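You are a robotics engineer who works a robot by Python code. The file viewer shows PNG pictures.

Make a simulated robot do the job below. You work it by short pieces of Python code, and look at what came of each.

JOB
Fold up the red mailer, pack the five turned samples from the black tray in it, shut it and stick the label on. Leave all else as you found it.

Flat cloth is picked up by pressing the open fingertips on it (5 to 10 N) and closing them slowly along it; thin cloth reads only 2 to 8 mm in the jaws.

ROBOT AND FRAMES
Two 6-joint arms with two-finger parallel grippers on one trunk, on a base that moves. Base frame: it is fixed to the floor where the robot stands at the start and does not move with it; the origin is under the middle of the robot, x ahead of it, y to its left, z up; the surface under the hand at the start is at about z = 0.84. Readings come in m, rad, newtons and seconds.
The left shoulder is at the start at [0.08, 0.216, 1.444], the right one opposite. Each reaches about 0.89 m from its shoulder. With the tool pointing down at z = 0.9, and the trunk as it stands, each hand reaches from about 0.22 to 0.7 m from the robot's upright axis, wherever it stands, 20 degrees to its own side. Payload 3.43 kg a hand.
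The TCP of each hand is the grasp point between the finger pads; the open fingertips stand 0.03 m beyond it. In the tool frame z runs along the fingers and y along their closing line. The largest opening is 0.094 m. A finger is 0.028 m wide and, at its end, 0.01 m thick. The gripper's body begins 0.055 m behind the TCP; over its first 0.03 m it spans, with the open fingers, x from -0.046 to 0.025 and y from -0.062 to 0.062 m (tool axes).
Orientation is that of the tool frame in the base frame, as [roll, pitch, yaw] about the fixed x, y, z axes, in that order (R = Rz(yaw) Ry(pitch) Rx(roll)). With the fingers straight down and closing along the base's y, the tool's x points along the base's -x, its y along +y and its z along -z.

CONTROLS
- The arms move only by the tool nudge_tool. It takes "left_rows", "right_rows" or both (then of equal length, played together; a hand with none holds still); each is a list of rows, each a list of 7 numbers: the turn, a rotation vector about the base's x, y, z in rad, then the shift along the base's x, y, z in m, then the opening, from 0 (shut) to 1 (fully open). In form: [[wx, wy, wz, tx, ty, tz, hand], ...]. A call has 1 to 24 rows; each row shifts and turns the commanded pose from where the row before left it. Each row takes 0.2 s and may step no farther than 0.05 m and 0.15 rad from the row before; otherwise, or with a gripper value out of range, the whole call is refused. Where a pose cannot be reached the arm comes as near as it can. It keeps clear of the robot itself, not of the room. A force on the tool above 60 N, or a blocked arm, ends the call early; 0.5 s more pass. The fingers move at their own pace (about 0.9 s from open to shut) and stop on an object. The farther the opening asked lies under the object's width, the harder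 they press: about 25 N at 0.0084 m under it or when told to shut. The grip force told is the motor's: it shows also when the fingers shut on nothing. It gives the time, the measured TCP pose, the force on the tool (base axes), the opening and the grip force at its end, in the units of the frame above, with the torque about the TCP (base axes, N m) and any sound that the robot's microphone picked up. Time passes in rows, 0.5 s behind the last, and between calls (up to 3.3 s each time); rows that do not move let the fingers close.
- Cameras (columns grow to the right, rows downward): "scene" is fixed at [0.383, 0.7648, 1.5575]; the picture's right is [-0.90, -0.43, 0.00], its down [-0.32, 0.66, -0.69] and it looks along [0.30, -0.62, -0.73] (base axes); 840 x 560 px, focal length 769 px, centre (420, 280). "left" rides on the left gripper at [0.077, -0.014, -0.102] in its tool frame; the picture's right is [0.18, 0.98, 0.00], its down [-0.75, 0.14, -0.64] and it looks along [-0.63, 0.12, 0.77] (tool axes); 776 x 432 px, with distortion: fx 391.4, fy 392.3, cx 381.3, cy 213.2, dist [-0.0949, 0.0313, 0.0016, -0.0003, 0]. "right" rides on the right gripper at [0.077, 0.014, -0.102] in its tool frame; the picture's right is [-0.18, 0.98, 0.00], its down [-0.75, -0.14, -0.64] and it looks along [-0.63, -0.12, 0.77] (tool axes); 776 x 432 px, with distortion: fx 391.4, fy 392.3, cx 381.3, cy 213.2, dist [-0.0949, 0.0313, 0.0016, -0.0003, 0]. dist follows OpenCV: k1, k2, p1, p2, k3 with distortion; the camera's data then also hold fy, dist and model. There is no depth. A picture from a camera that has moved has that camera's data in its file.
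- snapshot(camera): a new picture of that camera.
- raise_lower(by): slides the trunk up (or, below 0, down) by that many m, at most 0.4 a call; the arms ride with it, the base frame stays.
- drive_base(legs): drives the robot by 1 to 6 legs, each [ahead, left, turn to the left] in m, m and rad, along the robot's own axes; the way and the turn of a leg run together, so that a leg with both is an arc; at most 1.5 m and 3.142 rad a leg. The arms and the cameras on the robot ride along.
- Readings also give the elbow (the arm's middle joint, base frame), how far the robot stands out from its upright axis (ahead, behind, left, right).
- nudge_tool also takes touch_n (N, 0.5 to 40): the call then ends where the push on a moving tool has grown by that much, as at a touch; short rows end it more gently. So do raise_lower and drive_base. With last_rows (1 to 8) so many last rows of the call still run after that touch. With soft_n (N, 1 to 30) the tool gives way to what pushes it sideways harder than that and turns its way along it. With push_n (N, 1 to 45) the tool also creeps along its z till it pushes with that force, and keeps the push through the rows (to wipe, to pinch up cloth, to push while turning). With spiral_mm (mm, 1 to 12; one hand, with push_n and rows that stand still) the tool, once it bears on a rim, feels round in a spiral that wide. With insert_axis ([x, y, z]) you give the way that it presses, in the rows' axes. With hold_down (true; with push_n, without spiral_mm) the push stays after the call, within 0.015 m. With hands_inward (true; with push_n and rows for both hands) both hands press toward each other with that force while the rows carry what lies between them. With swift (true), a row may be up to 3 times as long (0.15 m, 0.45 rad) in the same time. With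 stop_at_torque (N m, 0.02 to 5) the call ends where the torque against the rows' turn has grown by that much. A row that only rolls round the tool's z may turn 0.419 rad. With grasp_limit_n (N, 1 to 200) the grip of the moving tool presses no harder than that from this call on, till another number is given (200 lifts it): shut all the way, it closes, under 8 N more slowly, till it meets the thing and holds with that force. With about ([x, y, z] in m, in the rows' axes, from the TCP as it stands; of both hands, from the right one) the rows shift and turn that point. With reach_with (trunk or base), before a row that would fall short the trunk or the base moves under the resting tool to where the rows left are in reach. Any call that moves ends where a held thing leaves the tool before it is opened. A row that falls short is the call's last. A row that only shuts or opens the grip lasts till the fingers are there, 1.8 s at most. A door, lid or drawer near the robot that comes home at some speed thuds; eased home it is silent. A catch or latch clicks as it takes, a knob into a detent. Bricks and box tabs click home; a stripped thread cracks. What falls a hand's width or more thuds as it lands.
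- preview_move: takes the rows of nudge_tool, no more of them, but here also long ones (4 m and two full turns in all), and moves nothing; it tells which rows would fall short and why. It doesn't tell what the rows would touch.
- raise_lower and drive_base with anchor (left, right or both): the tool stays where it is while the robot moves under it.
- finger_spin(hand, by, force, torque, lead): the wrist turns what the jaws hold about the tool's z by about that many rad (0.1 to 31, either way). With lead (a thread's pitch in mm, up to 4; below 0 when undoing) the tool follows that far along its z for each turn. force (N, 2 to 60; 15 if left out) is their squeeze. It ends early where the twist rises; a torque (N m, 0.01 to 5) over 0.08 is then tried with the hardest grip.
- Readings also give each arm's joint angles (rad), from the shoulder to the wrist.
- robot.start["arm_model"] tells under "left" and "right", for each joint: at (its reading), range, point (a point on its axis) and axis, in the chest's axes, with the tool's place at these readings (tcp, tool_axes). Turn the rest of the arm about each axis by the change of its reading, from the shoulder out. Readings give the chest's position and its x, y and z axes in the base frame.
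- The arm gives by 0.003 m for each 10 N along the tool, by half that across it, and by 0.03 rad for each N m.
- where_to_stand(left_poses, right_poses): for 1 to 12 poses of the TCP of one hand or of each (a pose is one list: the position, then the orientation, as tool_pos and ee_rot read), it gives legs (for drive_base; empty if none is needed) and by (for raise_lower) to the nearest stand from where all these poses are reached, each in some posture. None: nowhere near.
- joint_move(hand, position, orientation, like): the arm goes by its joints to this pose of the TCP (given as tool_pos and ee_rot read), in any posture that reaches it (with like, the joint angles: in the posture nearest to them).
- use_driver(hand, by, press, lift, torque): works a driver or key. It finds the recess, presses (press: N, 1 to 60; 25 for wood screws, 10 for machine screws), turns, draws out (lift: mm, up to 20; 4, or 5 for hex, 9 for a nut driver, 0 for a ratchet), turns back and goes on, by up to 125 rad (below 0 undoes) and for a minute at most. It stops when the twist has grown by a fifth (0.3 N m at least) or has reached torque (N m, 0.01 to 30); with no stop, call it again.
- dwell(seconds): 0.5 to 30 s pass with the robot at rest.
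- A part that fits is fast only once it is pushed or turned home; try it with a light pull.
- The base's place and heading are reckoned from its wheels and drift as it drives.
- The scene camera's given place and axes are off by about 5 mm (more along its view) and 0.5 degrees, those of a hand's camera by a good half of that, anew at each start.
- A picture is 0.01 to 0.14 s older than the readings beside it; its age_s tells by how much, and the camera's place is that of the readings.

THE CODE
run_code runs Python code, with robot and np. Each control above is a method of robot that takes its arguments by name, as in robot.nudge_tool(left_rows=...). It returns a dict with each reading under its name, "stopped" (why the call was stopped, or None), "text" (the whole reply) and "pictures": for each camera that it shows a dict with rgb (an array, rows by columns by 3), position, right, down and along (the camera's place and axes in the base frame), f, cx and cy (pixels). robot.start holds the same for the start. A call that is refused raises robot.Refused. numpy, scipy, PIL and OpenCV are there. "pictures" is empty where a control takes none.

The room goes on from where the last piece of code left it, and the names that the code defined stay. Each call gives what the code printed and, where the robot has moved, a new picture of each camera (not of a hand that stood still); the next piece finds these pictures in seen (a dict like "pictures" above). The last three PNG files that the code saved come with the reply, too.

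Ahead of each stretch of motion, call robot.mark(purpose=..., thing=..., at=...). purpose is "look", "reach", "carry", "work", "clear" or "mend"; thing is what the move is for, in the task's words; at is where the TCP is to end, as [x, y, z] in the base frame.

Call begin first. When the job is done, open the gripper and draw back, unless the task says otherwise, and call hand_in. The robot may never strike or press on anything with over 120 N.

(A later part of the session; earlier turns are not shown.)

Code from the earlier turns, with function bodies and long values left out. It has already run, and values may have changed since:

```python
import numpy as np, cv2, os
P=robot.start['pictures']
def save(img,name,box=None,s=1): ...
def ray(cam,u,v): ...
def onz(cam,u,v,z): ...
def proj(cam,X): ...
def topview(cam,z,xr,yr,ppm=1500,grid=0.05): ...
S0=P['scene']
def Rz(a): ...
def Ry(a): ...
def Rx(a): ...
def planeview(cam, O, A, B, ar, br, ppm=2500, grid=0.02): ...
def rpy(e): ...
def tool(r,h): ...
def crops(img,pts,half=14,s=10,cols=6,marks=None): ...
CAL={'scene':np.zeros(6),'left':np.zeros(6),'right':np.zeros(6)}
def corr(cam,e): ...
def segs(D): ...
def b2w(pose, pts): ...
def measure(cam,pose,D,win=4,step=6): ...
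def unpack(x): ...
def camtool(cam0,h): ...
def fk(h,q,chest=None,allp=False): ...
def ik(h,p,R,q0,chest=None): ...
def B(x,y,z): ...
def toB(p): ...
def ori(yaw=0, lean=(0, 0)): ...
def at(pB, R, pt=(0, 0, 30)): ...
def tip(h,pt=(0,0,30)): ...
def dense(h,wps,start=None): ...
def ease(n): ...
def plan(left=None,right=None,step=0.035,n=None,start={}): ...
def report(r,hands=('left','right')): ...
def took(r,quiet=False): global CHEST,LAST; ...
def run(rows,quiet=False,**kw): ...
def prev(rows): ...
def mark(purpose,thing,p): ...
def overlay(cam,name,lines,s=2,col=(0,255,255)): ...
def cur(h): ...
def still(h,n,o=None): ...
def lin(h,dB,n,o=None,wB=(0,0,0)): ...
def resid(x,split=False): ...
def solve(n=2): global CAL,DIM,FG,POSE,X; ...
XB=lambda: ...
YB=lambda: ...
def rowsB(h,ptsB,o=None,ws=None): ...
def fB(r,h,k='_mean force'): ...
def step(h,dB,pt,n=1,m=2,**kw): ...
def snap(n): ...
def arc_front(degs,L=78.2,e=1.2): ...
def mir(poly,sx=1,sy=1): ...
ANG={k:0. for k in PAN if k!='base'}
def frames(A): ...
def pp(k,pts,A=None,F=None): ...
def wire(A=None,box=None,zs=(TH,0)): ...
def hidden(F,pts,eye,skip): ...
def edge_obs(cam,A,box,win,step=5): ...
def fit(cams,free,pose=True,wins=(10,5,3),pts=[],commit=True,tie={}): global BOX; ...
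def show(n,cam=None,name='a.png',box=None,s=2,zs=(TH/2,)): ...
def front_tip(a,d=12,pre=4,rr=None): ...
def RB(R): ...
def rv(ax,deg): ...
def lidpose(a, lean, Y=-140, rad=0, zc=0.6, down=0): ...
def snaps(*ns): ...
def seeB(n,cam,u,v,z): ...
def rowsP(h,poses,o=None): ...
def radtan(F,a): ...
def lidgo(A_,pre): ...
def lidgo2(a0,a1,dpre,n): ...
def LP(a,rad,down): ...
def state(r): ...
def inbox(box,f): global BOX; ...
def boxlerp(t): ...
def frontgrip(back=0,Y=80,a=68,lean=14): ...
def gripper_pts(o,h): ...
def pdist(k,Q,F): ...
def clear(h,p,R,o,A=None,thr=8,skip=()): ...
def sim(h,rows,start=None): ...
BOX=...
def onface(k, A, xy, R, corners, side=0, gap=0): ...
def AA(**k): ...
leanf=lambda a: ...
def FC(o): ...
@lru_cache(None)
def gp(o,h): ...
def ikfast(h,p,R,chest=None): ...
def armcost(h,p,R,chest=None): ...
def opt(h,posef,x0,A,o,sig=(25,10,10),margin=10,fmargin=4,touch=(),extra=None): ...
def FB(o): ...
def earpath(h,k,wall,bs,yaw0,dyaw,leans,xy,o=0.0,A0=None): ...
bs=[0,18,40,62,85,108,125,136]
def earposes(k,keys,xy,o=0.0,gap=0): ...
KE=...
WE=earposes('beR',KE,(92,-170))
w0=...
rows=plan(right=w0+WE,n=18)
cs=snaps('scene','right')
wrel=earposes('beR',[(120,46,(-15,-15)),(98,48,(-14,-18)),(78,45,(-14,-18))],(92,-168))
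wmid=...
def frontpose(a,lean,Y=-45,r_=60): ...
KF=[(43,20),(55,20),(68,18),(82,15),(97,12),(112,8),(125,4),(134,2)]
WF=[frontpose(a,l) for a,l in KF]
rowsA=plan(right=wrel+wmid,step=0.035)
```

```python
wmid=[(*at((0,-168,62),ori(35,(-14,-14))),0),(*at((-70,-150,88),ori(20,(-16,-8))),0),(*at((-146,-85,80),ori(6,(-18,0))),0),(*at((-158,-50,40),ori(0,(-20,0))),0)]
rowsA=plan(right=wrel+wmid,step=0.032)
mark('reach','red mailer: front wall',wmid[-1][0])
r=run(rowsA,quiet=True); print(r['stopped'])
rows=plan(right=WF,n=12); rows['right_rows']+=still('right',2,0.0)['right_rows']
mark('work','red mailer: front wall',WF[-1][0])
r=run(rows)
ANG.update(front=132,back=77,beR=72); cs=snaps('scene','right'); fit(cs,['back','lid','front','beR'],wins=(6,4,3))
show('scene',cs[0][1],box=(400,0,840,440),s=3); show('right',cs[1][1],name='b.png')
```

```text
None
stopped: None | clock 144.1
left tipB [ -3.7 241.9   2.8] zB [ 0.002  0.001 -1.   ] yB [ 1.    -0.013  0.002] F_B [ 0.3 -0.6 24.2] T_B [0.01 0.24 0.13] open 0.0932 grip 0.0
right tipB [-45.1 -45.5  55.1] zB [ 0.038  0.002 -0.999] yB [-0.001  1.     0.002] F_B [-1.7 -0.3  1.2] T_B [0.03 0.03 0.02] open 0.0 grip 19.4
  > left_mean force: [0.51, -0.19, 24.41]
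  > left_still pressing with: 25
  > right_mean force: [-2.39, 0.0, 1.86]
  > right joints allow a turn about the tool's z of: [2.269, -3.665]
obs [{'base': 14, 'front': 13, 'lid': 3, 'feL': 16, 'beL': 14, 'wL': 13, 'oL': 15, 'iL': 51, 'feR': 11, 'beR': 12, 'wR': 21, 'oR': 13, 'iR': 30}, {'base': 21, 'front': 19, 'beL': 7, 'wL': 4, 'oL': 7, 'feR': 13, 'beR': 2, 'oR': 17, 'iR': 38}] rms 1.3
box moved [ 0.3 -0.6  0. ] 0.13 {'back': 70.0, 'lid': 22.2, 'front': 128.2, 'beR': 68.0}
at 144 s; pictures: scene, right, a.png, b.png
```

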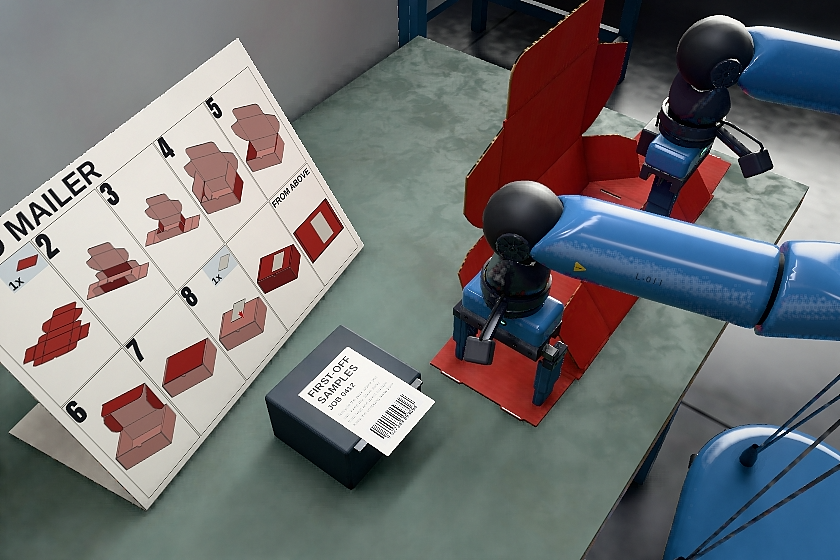

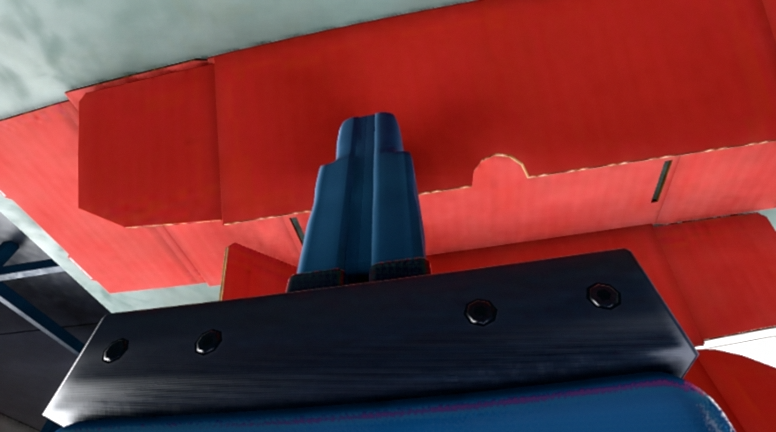

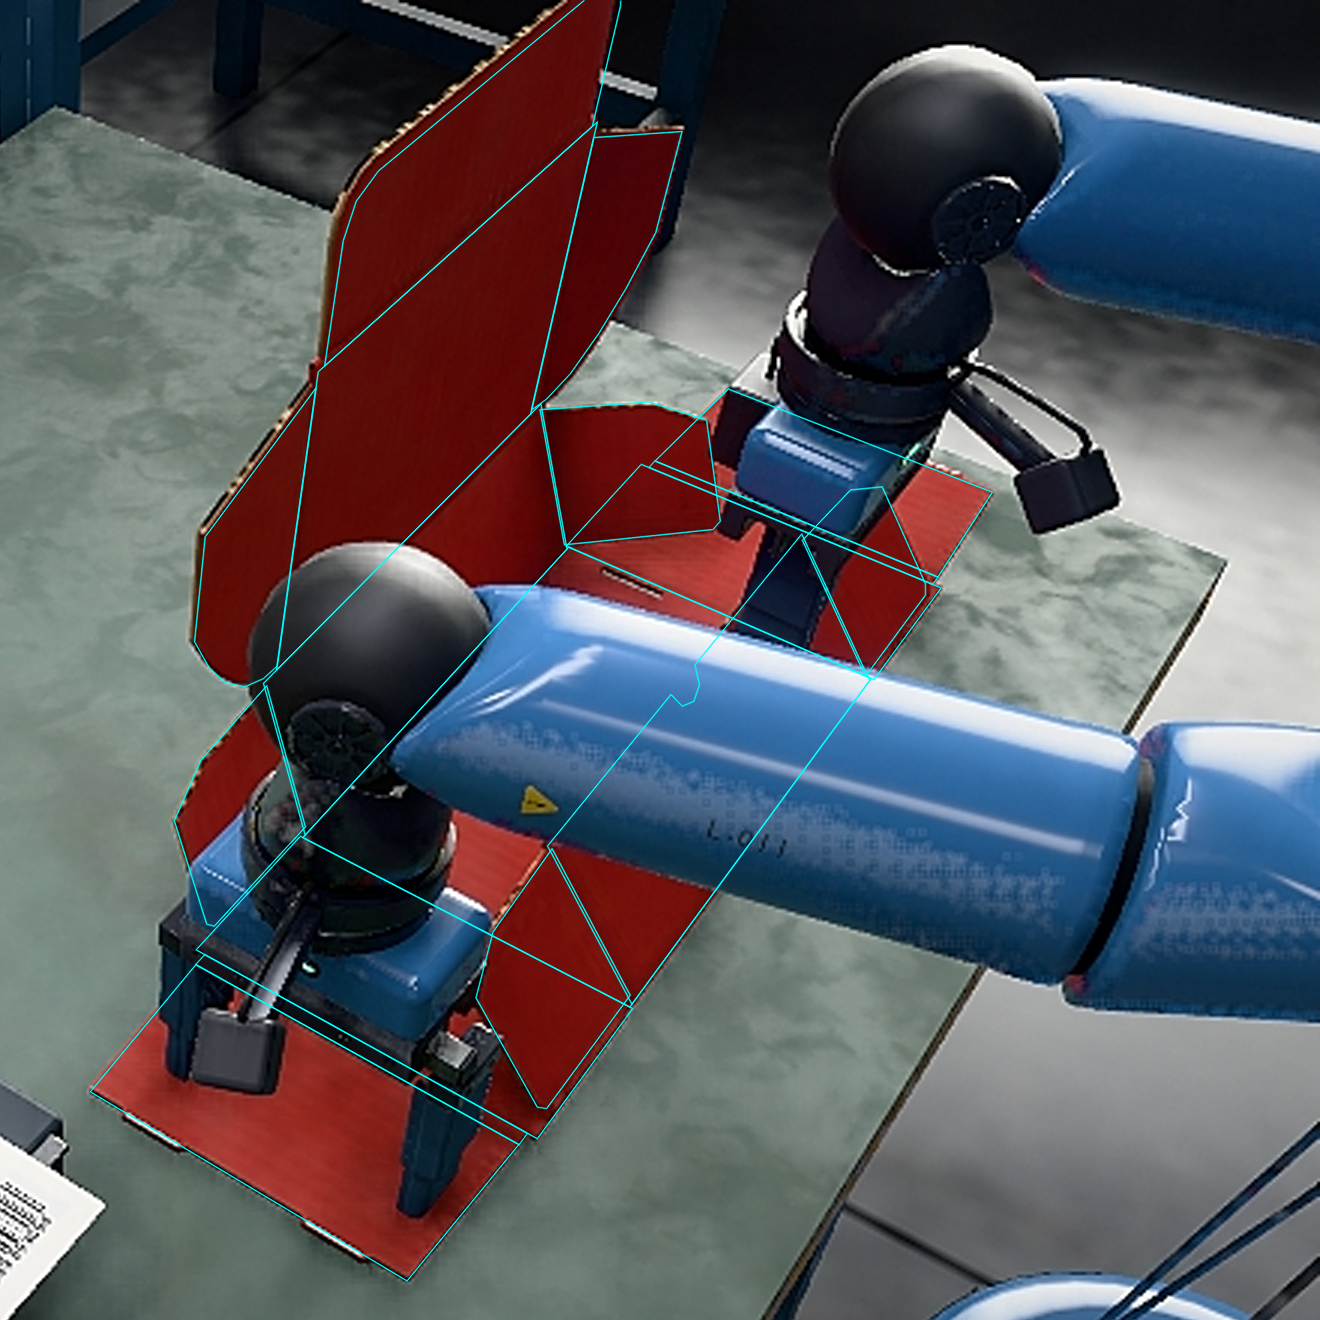

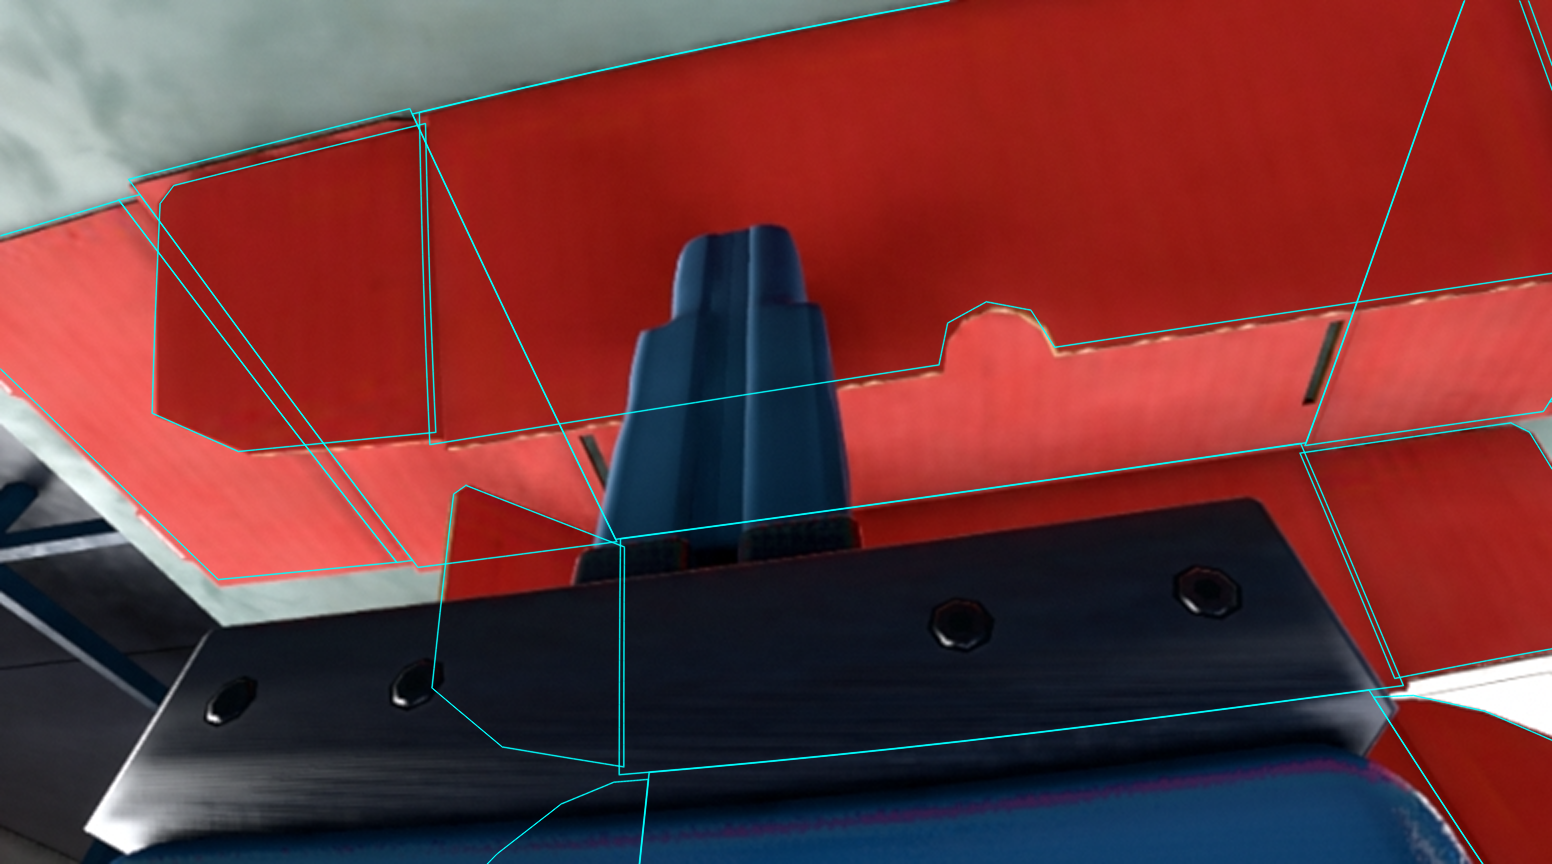

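```python
start={'right':WF[-1][:2]}
w=[frontpose(141,1)]
rows=plan(right=w,n=2,start=start); rows['right_rows']+=still('right',2,0.0)['right_rows']
mark('work','red mailer: front wall',w[-1][0])
r=run(rows,quiet=True); print(tip('right'),fB(r,'right'))
wb=[frontpose(128,3),frontpose(112,8),frontpose(95,12),frontpose(78,15),frontpose(66,18),(*at((-116,-95,36),ori(0,(-19,-3))),0),(*at((-108,-160,17),ori(3,(-22,-4))),0)]
rows=plan(right=wb,n=12,start={'right':w[-1][:2]}); prev(rows)
for x in sim('right',rows,w[-1][:2])[5:]: print(clear('right',*x,AA(front=70),thr=9),end=' ')
mark('reach','red mailer: right front ear',wb[-1][0])
r=run(rows)
ANG.update(front=71); cs=snaps('scene','right'); fit(cs,['back','lid','front','beR'],wins=(6,4,3))
```

```text
[-39.2239 -45.0595  49.9551] [-4.64 -0.5   4.31]
preview: every row is in reach
{'finger+1/front': 8.5, 'finger-1/front': 8.5} {} {} {} {} {'finger+1/feR': 9.0, 'finger-1/feR': 8.6} {'finger+1/feR': 8.6, 'finger-1/feR': 8.2} stopped: None | clock 147.8
left tipB [ -4.  242.3   2.5] zB [ 0.001 -0.001 -1.   ] yB [ 1.    -0.014  0.001] F_B [-0.6  0.6 24.5] T_B [0.02 0.24 0.14] open 0.0932 grip 0.0
right tipB [-110.7 -162.3   18.2] zB [ 0.369  0.069 -0.927] yB [-0.06   0.997  0.051] F_B [-0.4 -0.5 -0.6] T_B [-0.02  0.02  0.01] open 0.0 grip 19.3
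  > left_still pressing with: 25
  > right joints allow a turn about the tool's z of: [2.269, -3.665]
obs [{'front': 13, 'lid': 6, 'tuck': 20, 'beL': 13, 'wL': 34, 'oL': 2, 'iL': 51, 'feR': 7, 'beR': 12, 'wR': 16, 'oR': 7, 'iR': 44}, {'feR': 4, 'oR': 2, 'iR': 40}] rms 0.99
box moved [ 0.1 -0.2  0. ] -0.01 {'back': 70.3, 'lid': 20.2, 'front': 68.9, 'beR': 67.7}
at 148 s; pictures: scene, right
```

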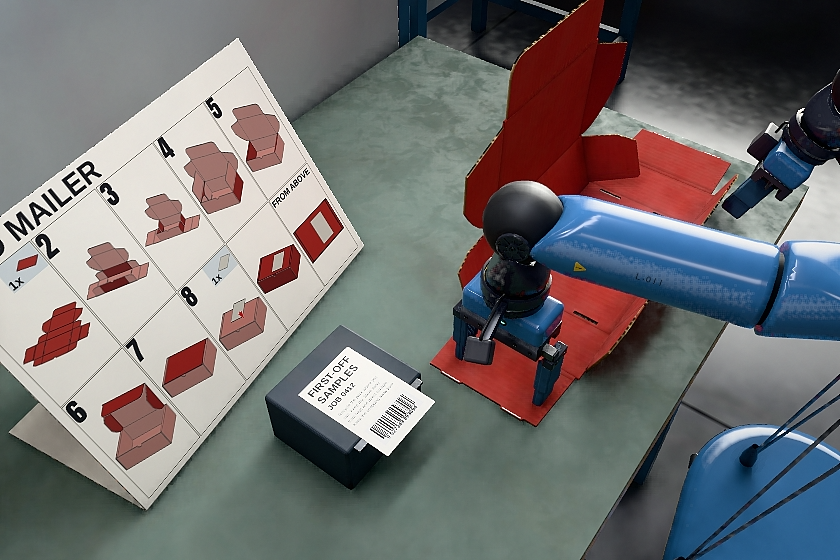

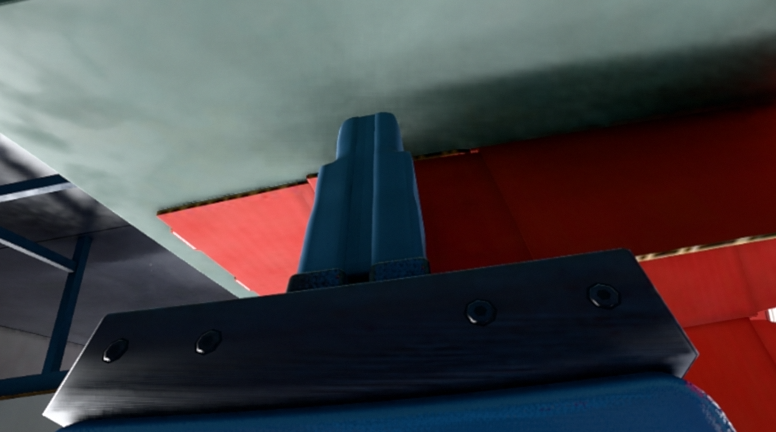

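```python
KE=[(0,5,(-24,-4)),(20,22,(-20,-8)),(42,42,(-14,-11)),(65,62,(-8,-13)),(88,80,(-3,-13)),(110,92,(2,-12)),(126,98,(5,-11)),(137,100,(6,-10))]
WE=earposes('feR',KE,(-93,-169))
for (p,R,o),k in zip(WE,KE): print(k[0],toB(p+R[:,2]*0.03).round(),round(armcost('right',p,R),1),clear('right',p,R,o,AA(feR=k[0]),thr=14))
```

```text
0 [ -98. -169.   11.] 0 {'finger+1/table': 5.1, 'finger+1/feR': 0.8, 'finger-1/table': 4.8, 'finger-1/feR': 0.0}
20 [ -79. -171.   18.] 0 {'finger+1/feR': 0.1, 'finger-1/feR': -0.0, 'finger-1/oR': 12.7}
42 [ -60. -166.   26.] 0 {'finger+1/feR': 0.0, 'finger-1/feR': 0.3}
65 [ -43. -152.   32.] 0 {'finger+1/feR': 0.0, 'finger-1/feR': 0.8}
88 [ -33. -133.   36.] 0 {'finger+1/feR': -0.0, 'finger-1/feR': 1.4}
110 [ -30. -112.   37.] 0 {'finger+1/feR': -0.0, 'finger-1/feR': 2.8}
126 [-32. -97.  36.] 0 {'finger+1/feR': -0.0, 'finger-1/feR': 4.1}
137 [-37. -87.  35.] 0 {'finger+1/feR': 0.0, 'finger-1/feR': 5.3}
at 148 s; pictures: none, as the robot has not moved
```

```python
rows=plan(right=WE,n=14); rows['right_rows']+=still('right',1,0.0)['right_rows']; prev(rows)
mark('work','red mailer: right front ear',WE[-1][0])
r=run(rows,quiet=True); print(tip('right'),r['right_force'],r['stopped'])
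cs=snaps('right'); save(cs[0][1]['rgb'],'a.png')
wrel=earposes('feR',[(120,98,(4,-11)),(98,94,(0,-13)),(76,92,(-3,-13))],(-100,-166))
ANG.update(feR=68)
RP=ori(90,(-2,0))
wp=[(*at((-45,-158,75),ori(91,(-3,-10))),0),(*at((-60,-140,104),ori(90,(-3,-6))),0.15),(*at((-84,-85,104),RP),0.55),(*at((-88,-58,75),RP),0.58),(*at((-86,-55,7),RP),0.58)]
rows=plan(right=wrel+wp,step=0.03); prev(rows)
for x in sim('right',rows): print(clear('right',*x,thr=7),end=' ')
```

```text
preview: every row is in reach
[-34.959  -85.5973  36.5266] [0.1, -1.0, -0.1] None
preview: every row is in reach
{} {'finger+1/feR': 0.2, 'finger-1/feR': 6.9} {'finger+1/feR': -1.3, 'finger-1/feR': -1.4} {'finger+1/feR': 2.1, 'finger-1/feR': -1.4} {'finger+1/feR': 4.4, 'finger-1/feR': 1.2} {} {} {} {} {} {} {} {'finger-1/base': 5.0}
at 151 s; pictures: scene, right, a.png
```

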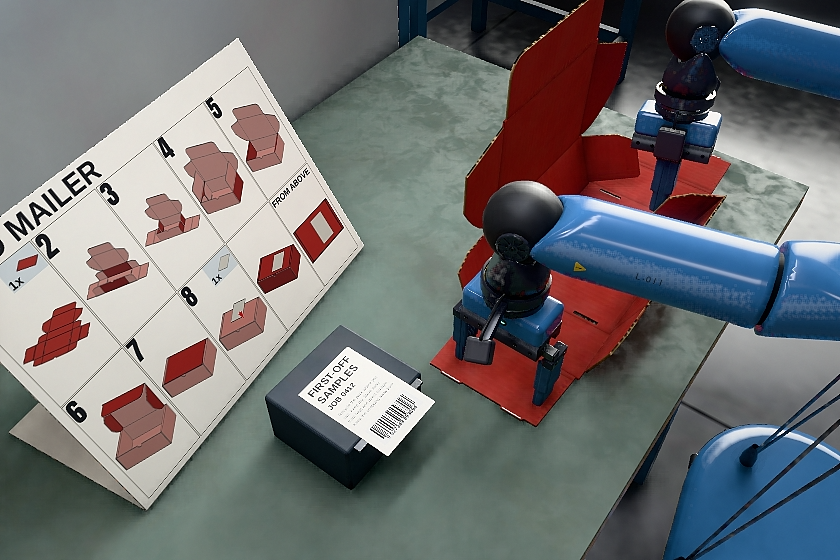

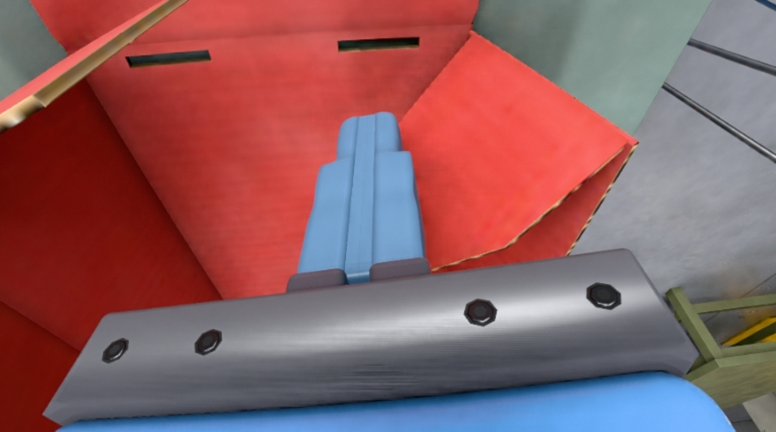

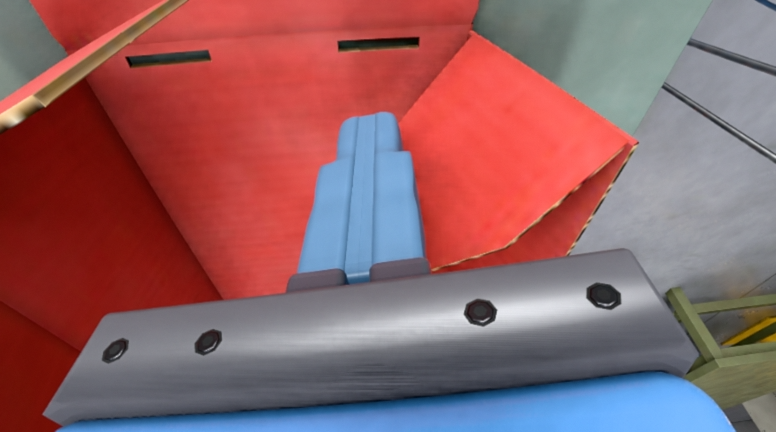

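```python
wp=[(*at((-45,-163,75),ori(91,(-3,-10))),0),(*at((-62,-142,106),ori(90,(-3,-6))),0.25),(*at((-90,-88,104),RP),0.75),(*at((-95,-58,72),RP),0.82),(*at((-93,-55,8),RP),0.82)]
rows=plan(right=wrel+wp,step=0.028); prev(rows)
for x in sim('right',rows)[4:]: print(clear('right',*x,AA(front=57),thr=6),end=' ')
mark('reach','red mailer: front wall',wp[-1][0])
r=run(rows)
ANG.update(front=64); cs=snaps('scene','right'); fit(cs,['back','lid','front','beR','feR'],wins=(6,4,3)); show('right',cs[1][1])
```

```text
preview: every row is in reach
{'finger+1/feR': 5.6, 'finger-1/feR': 5.6} {} {} {} {} {} {} {} {} {} stopped: None | clock 154.1
left tipB [ -4.1 242.5   2.5] zB [ 0.    -0.001 -1.   ] yB [ 1.    -0.014  0.   ] F_B [-0.8  0.4 23.9] T_B [0.04 0.24 0.16] open 0.0932 grip 0.0
right tipB [-91.9 -55.6   5.7] zB [ 0.039  0.005 -0.999] yB [-0.999  0.005 -0.039] F_B [-0.3 -0.6 -0.2] T_B [-0.02 -0.    0.02] open 0.0773 grip 0.0
  > left_still pressing with: 25
  > right joints allow a turn about the tool's z of: [3.665, -2.094]
obs [{'lid': 6, 'tuck': 20, 'beL': 13, 'wL': 34, 'oL': 2, 'iL': 50, 'beR': 12, 'wR': 16, 'oR': 4, 'iR': 21}, {'front': 1}] rms 0.89
box moved [0.  0.1 0. ] 0.0 {'back': 70.3, 'lid': 20.2, 'front': 61.4, 'beR': 67.5, 'feR': 68.0}
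at 154 s; pictures: scene, right, a.png
```

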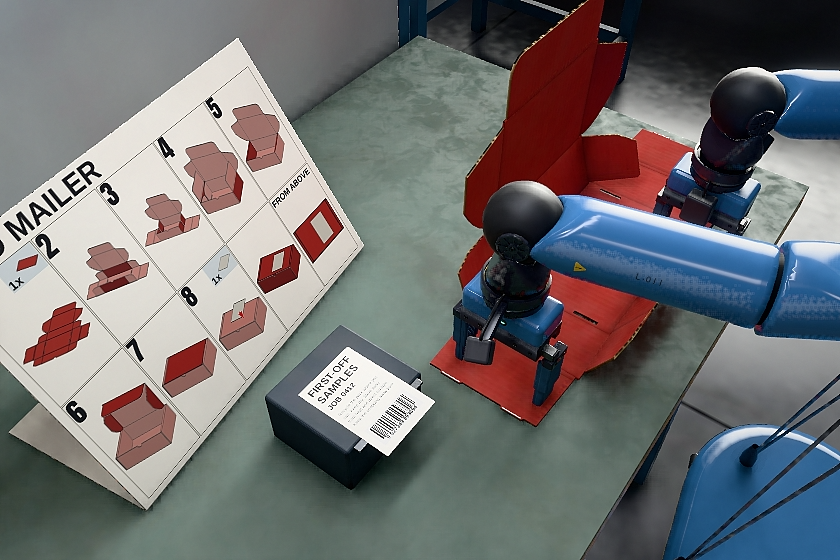

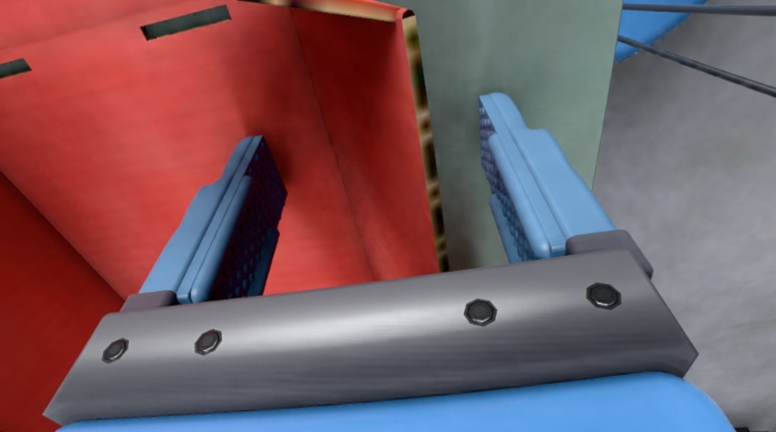

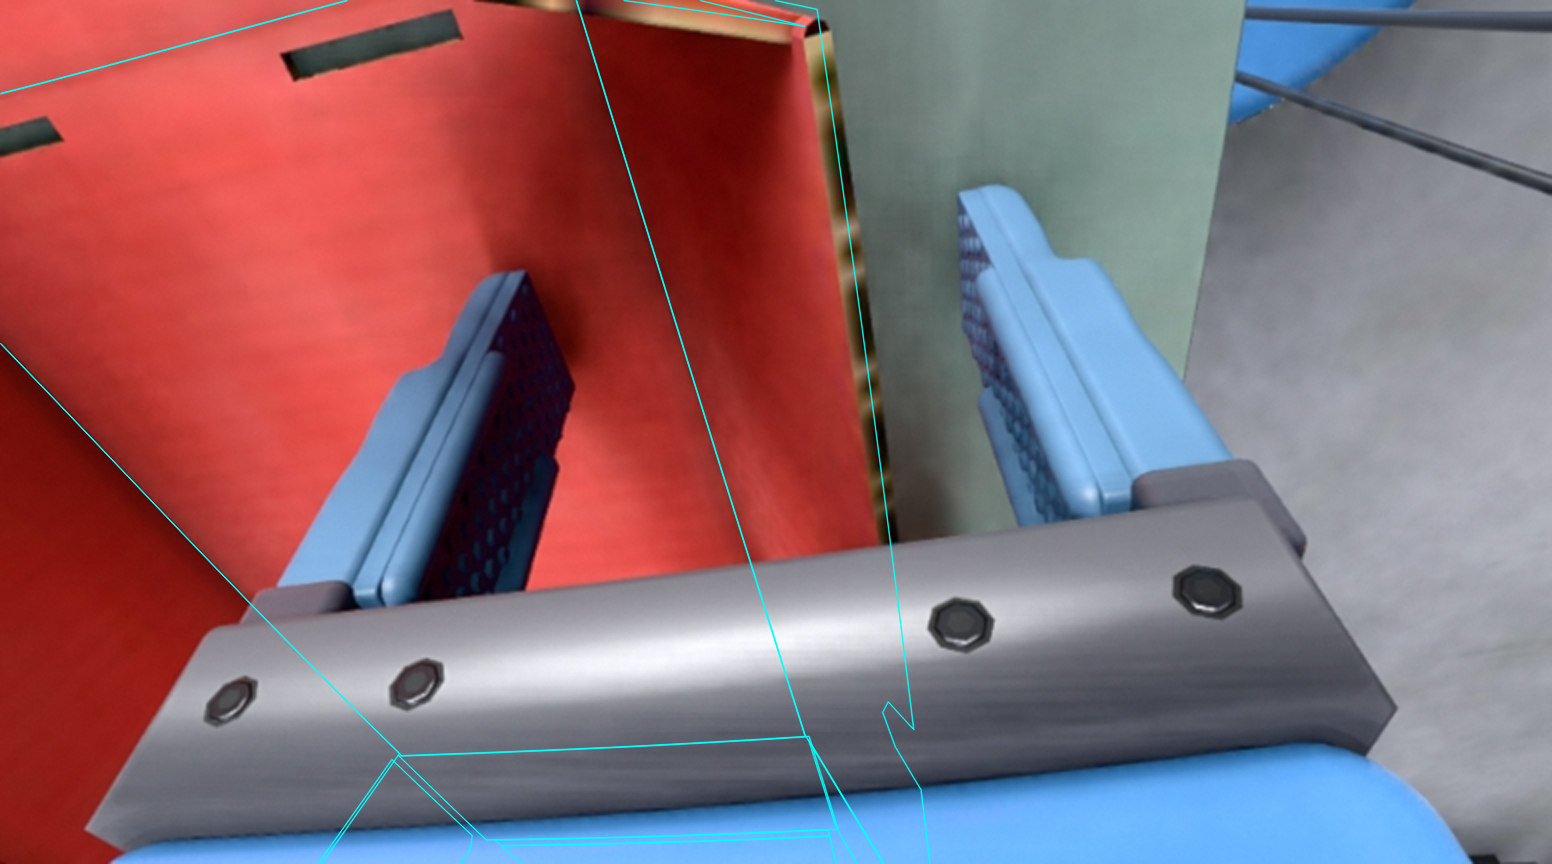

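```python
t=tip('right'); dx=-76.8-t[0]
mark('work','red mailer: hold the front wall upright',at((-76.8,-55,3),RP)[0])
r=run(rowsB('right',[(0,0,0),(dx*.2,0,0),(dx*.55,0,0),(dx*.85,0,-1),(dx,0,-2.5),(dx,0,-3.2),(dx,0,-3.2),(dx,0,-3.2)],o=[0,0.65,0.45,0.25,0.12,0,0,0]),grasp_limit_n=200)
r=run(still('right',5,0.0),push_n=20,hold_down=True)
```

```text
stopped: None | clock 156.4
left tipB [ -4.4 242.9   2.3] zB [-0.    -0.001 -1.   ] yB [ 1.    -0.018 -0.   ] F_B [-0.8 -0.1 25.6] T_B [0.03 0.26 0.05] open 0.0932 grip 0.1
right tipB [-78.5 -54.5   3.7] zB [ 0.045  0.005 -0.999] yB [-0.999  0.003 -0.045] F_B [2.5 0.5 2. ] T_B [-0.02 -0.12  0.01] open 0.0071 grip 24.9
  > left_mean force: [-1.51, 0.12, 24.68]
  > left_still pressing with: 25
  > right_mean force: [2.75, 0.23, 1.65]
  > right joints allow a turn about the tool's z of: [3.665, -2.094]
stopped: None | clock 157.6
left tipB [ -4.  242.7   3.2] zB [ 0.002  0.002 -1.   ] yB [ 1.    -0.018  0.002] F_B [ 1.8  1.6 24.6] T_B [-0.03  0.3   0.04] open 0.0932 grip 0.1
right tipB [-77.9 -54.7   4.5] zB [ 0.048  0.006 -0.999] yB [-0.999  0.004 -0.048] F_B [-0.4 -5.6 20.5] T_B [-0.07 -0.08  0.05] open 0.0071 grip 24.7
  > left_mean force: [2.01, 1.2, 24.14]
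  > left_still pressing with: 25
  > right_mean force: [-0.55, -4.26, 17.77]
  > right_still pressing with: 20
  > right joints allow a turn about the tool's z of: [3.665, -2.094]
at 158 s; pictures: scene, right
```

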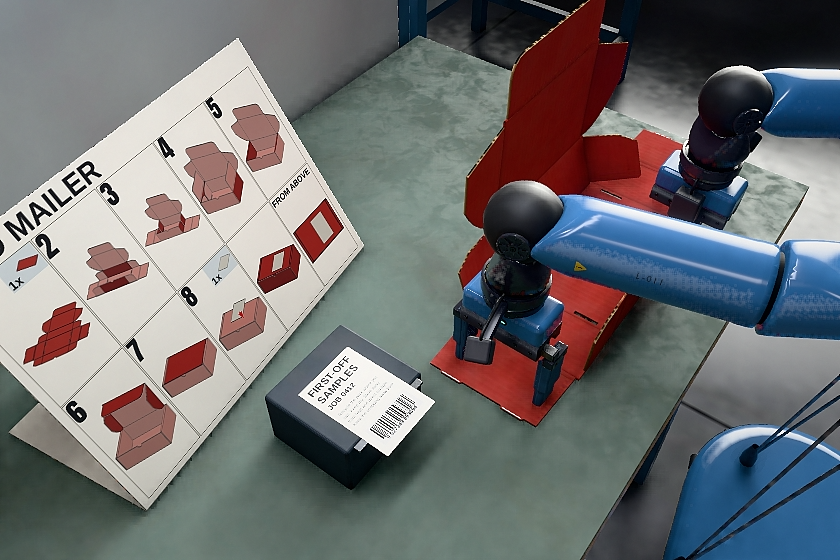

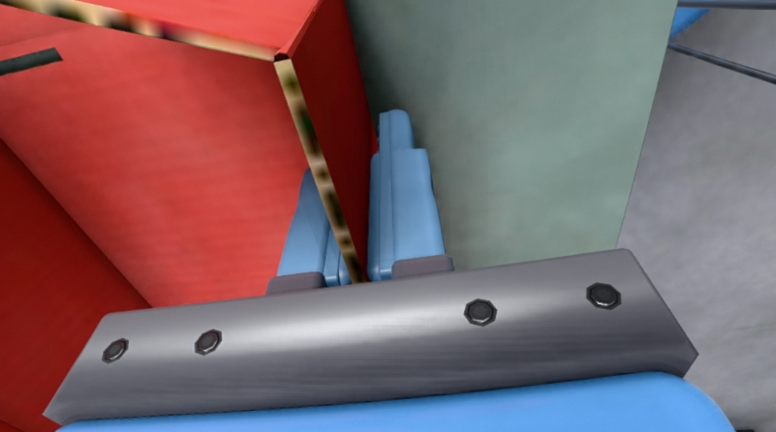

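```python
ANG.update(front=87.5)
cs=snaps('scene'); fit(cs,['back','lid'],wins=(4,3))
def inbase(p): return np.array(p)
# the card stand and the dispenser, from the start pictures
s0=corr(S0,CAL['scene']); l0=corr(P['left'],CAL['left'])
def tri(*obs):
    A=np.zeros((3,3)); b=np.zeros(3)
    for cam,u,v in obs:
        o,d=ray(cam,u,v); M=np.eye(3)-np.outer(d,d); A+=M; b+=M@o
    x=np.linalg.solve(A,b); return x,[round(float(np.linalg.norm(np.cross(x-ray(c,u,v)[0],ray(c,u,v)[1])))*1000,1) for c,u,v in obs]
print('card corner',onz(s0,363,245,0.842),'card left corner',onz(s0,146,509,0.842))
print('label corners',tri((s0,435,402),(l0,658,37.5)),tri((s0,386,456),(l0,750,88)))
print('dispenser top front right',tri((s0,421,374),(l0,592,76)),'top back right',tri((s0,340,325),(l0,497,206)),'top front left',tri((s0,349,452),(l0,723,143)))
print('bottom',onz(l0,552,40,0.84),onz(l0,478,155,0.84),onz(s0,351,490,0.84),onz(s0,274,434,0.84))
WE=earpath('left','beL','back',[0,18,40,62,85,108,125,136],-128,0.68,[(14,22),(10,24),(4,27),(-2,28),(-8,24),(-12,18),(-15,15),(-18,13)],(93,169))
```

```text
obs [{'lid': 6, 'tuck': 20, 'feL': 3, 'beL': 13, 'wL': 34, 'oL': 5, 'iL': 49, 'beR': 12, 'wR': 17, 'oR': 1, 'iR': 19}] rms 1.15
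box moved [-0.9 -0.1  0. ] -0.21 {'back': 70.4, 'lid': 20.1}
card corner [0.7661 0.1449 0.842 ] card left corner [0.7798 0.5662 0.842 ]
label corners (array([0.5552, 0.3707, 0.9156]), [0.2, 0.2]) (array([0.5697, 0.4456, 0.9161]), [1.2, 1.2])
dispenser top front right (array([0.5833, 0.3455, 0.9144]), [0.3, 0.3]) top back right (array([0.689 , 0.326 , 0.9139]), [1.2, 1.2]) top front left (array([0.6047, 0.4569, 0.9159]), [0.4, 0.4])
bottom [0.5842 0.348  0.84  ] [0.6896 0.3267 0.84  ] [0.6073 0.458  0.84  ] [0.7137 0.4374 0.84  ]
0 [-118.   -7.   26.] 27.0 [ 98. 169.  11.] {'D': 0.66, 'el': 0.8, 'q6': 1.41, 'q7': -2.44} {'finger+1/beL': -1.4, 'finger-1/table': 3.7, 'finger-1/beL': -1.4}
18 [-109.    1.   26.] 19.9 [ 83. 172.  17.] {'D': 0.66, 'el': 0.72, 'q6': 1.51, 'q7': -2.25} {'finger+1/beL': 0.2, 'finger-1/beL': -1.3, 'finger-1/oL': 6.6}
40 [-101.    4.   27.] 0.0 [ 63. 168.  24.] {'D': 0.66, 'el': 0.81, 'q6': 1.61, 'q7': -2.09} {'finger+1/beL': 5.9, 'finger-1/beL': 0.0}
62 [-86.  -2.  28.] 0.0 [ 45. 156.  30.] {'D': 0.62, 'el': 1.11, 'q6': 1.64, 'q7': -1.8} {'finger+1/beL': 5.1, 'finger-1/beL': -0.0}
85 [-70.  -8.  24.] 0.0 [ 33. 137.  34.] {'D': 0.58, 'el': 1.36, 'q6': 1.6, 'q7': -1.47} {'finger+1/beL': 4.1, 'finger-1/beL': 0.0}
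108 [-55. -12.  18.] 0.0 [ 29. 113.  36.] {'D': 0.55, 'el': 1.5, 'q6': 1.52, 'q7': -1.11} {'finger+1/beL': 3.1, 'finger-1/beL': -0.0}
125 [-43. -15.  15.] 0.0 [32. 96. 35.] {'D': 0.54, 'el': 1.55, 'q6': 1.46, 'q7': -0.85} {'finger+1/beL': 2.3, 'finger-1/beL': 0.0}
136 [-36. -18.  13.] 0.0 [37. 86. 33.] {'D': 0.54, 'el': 1.57, 'q6': 1.39, 'q7': -0.68} {'finger+1/beL': 1.7, 'finger-1/beL': -0.0}
at 158 s; pictures: none, as the robot has not moved
```

```python
C=snaps('scene','left','right')
print(type(C))
show('scene',None,'a.png',s=2)
show('left',None,'b.png',s=2)
show('right',None,'c.png',s=2)
```

```text
<class 'list'>
at 158 s; pictures: a.png, b.png, c.png
```

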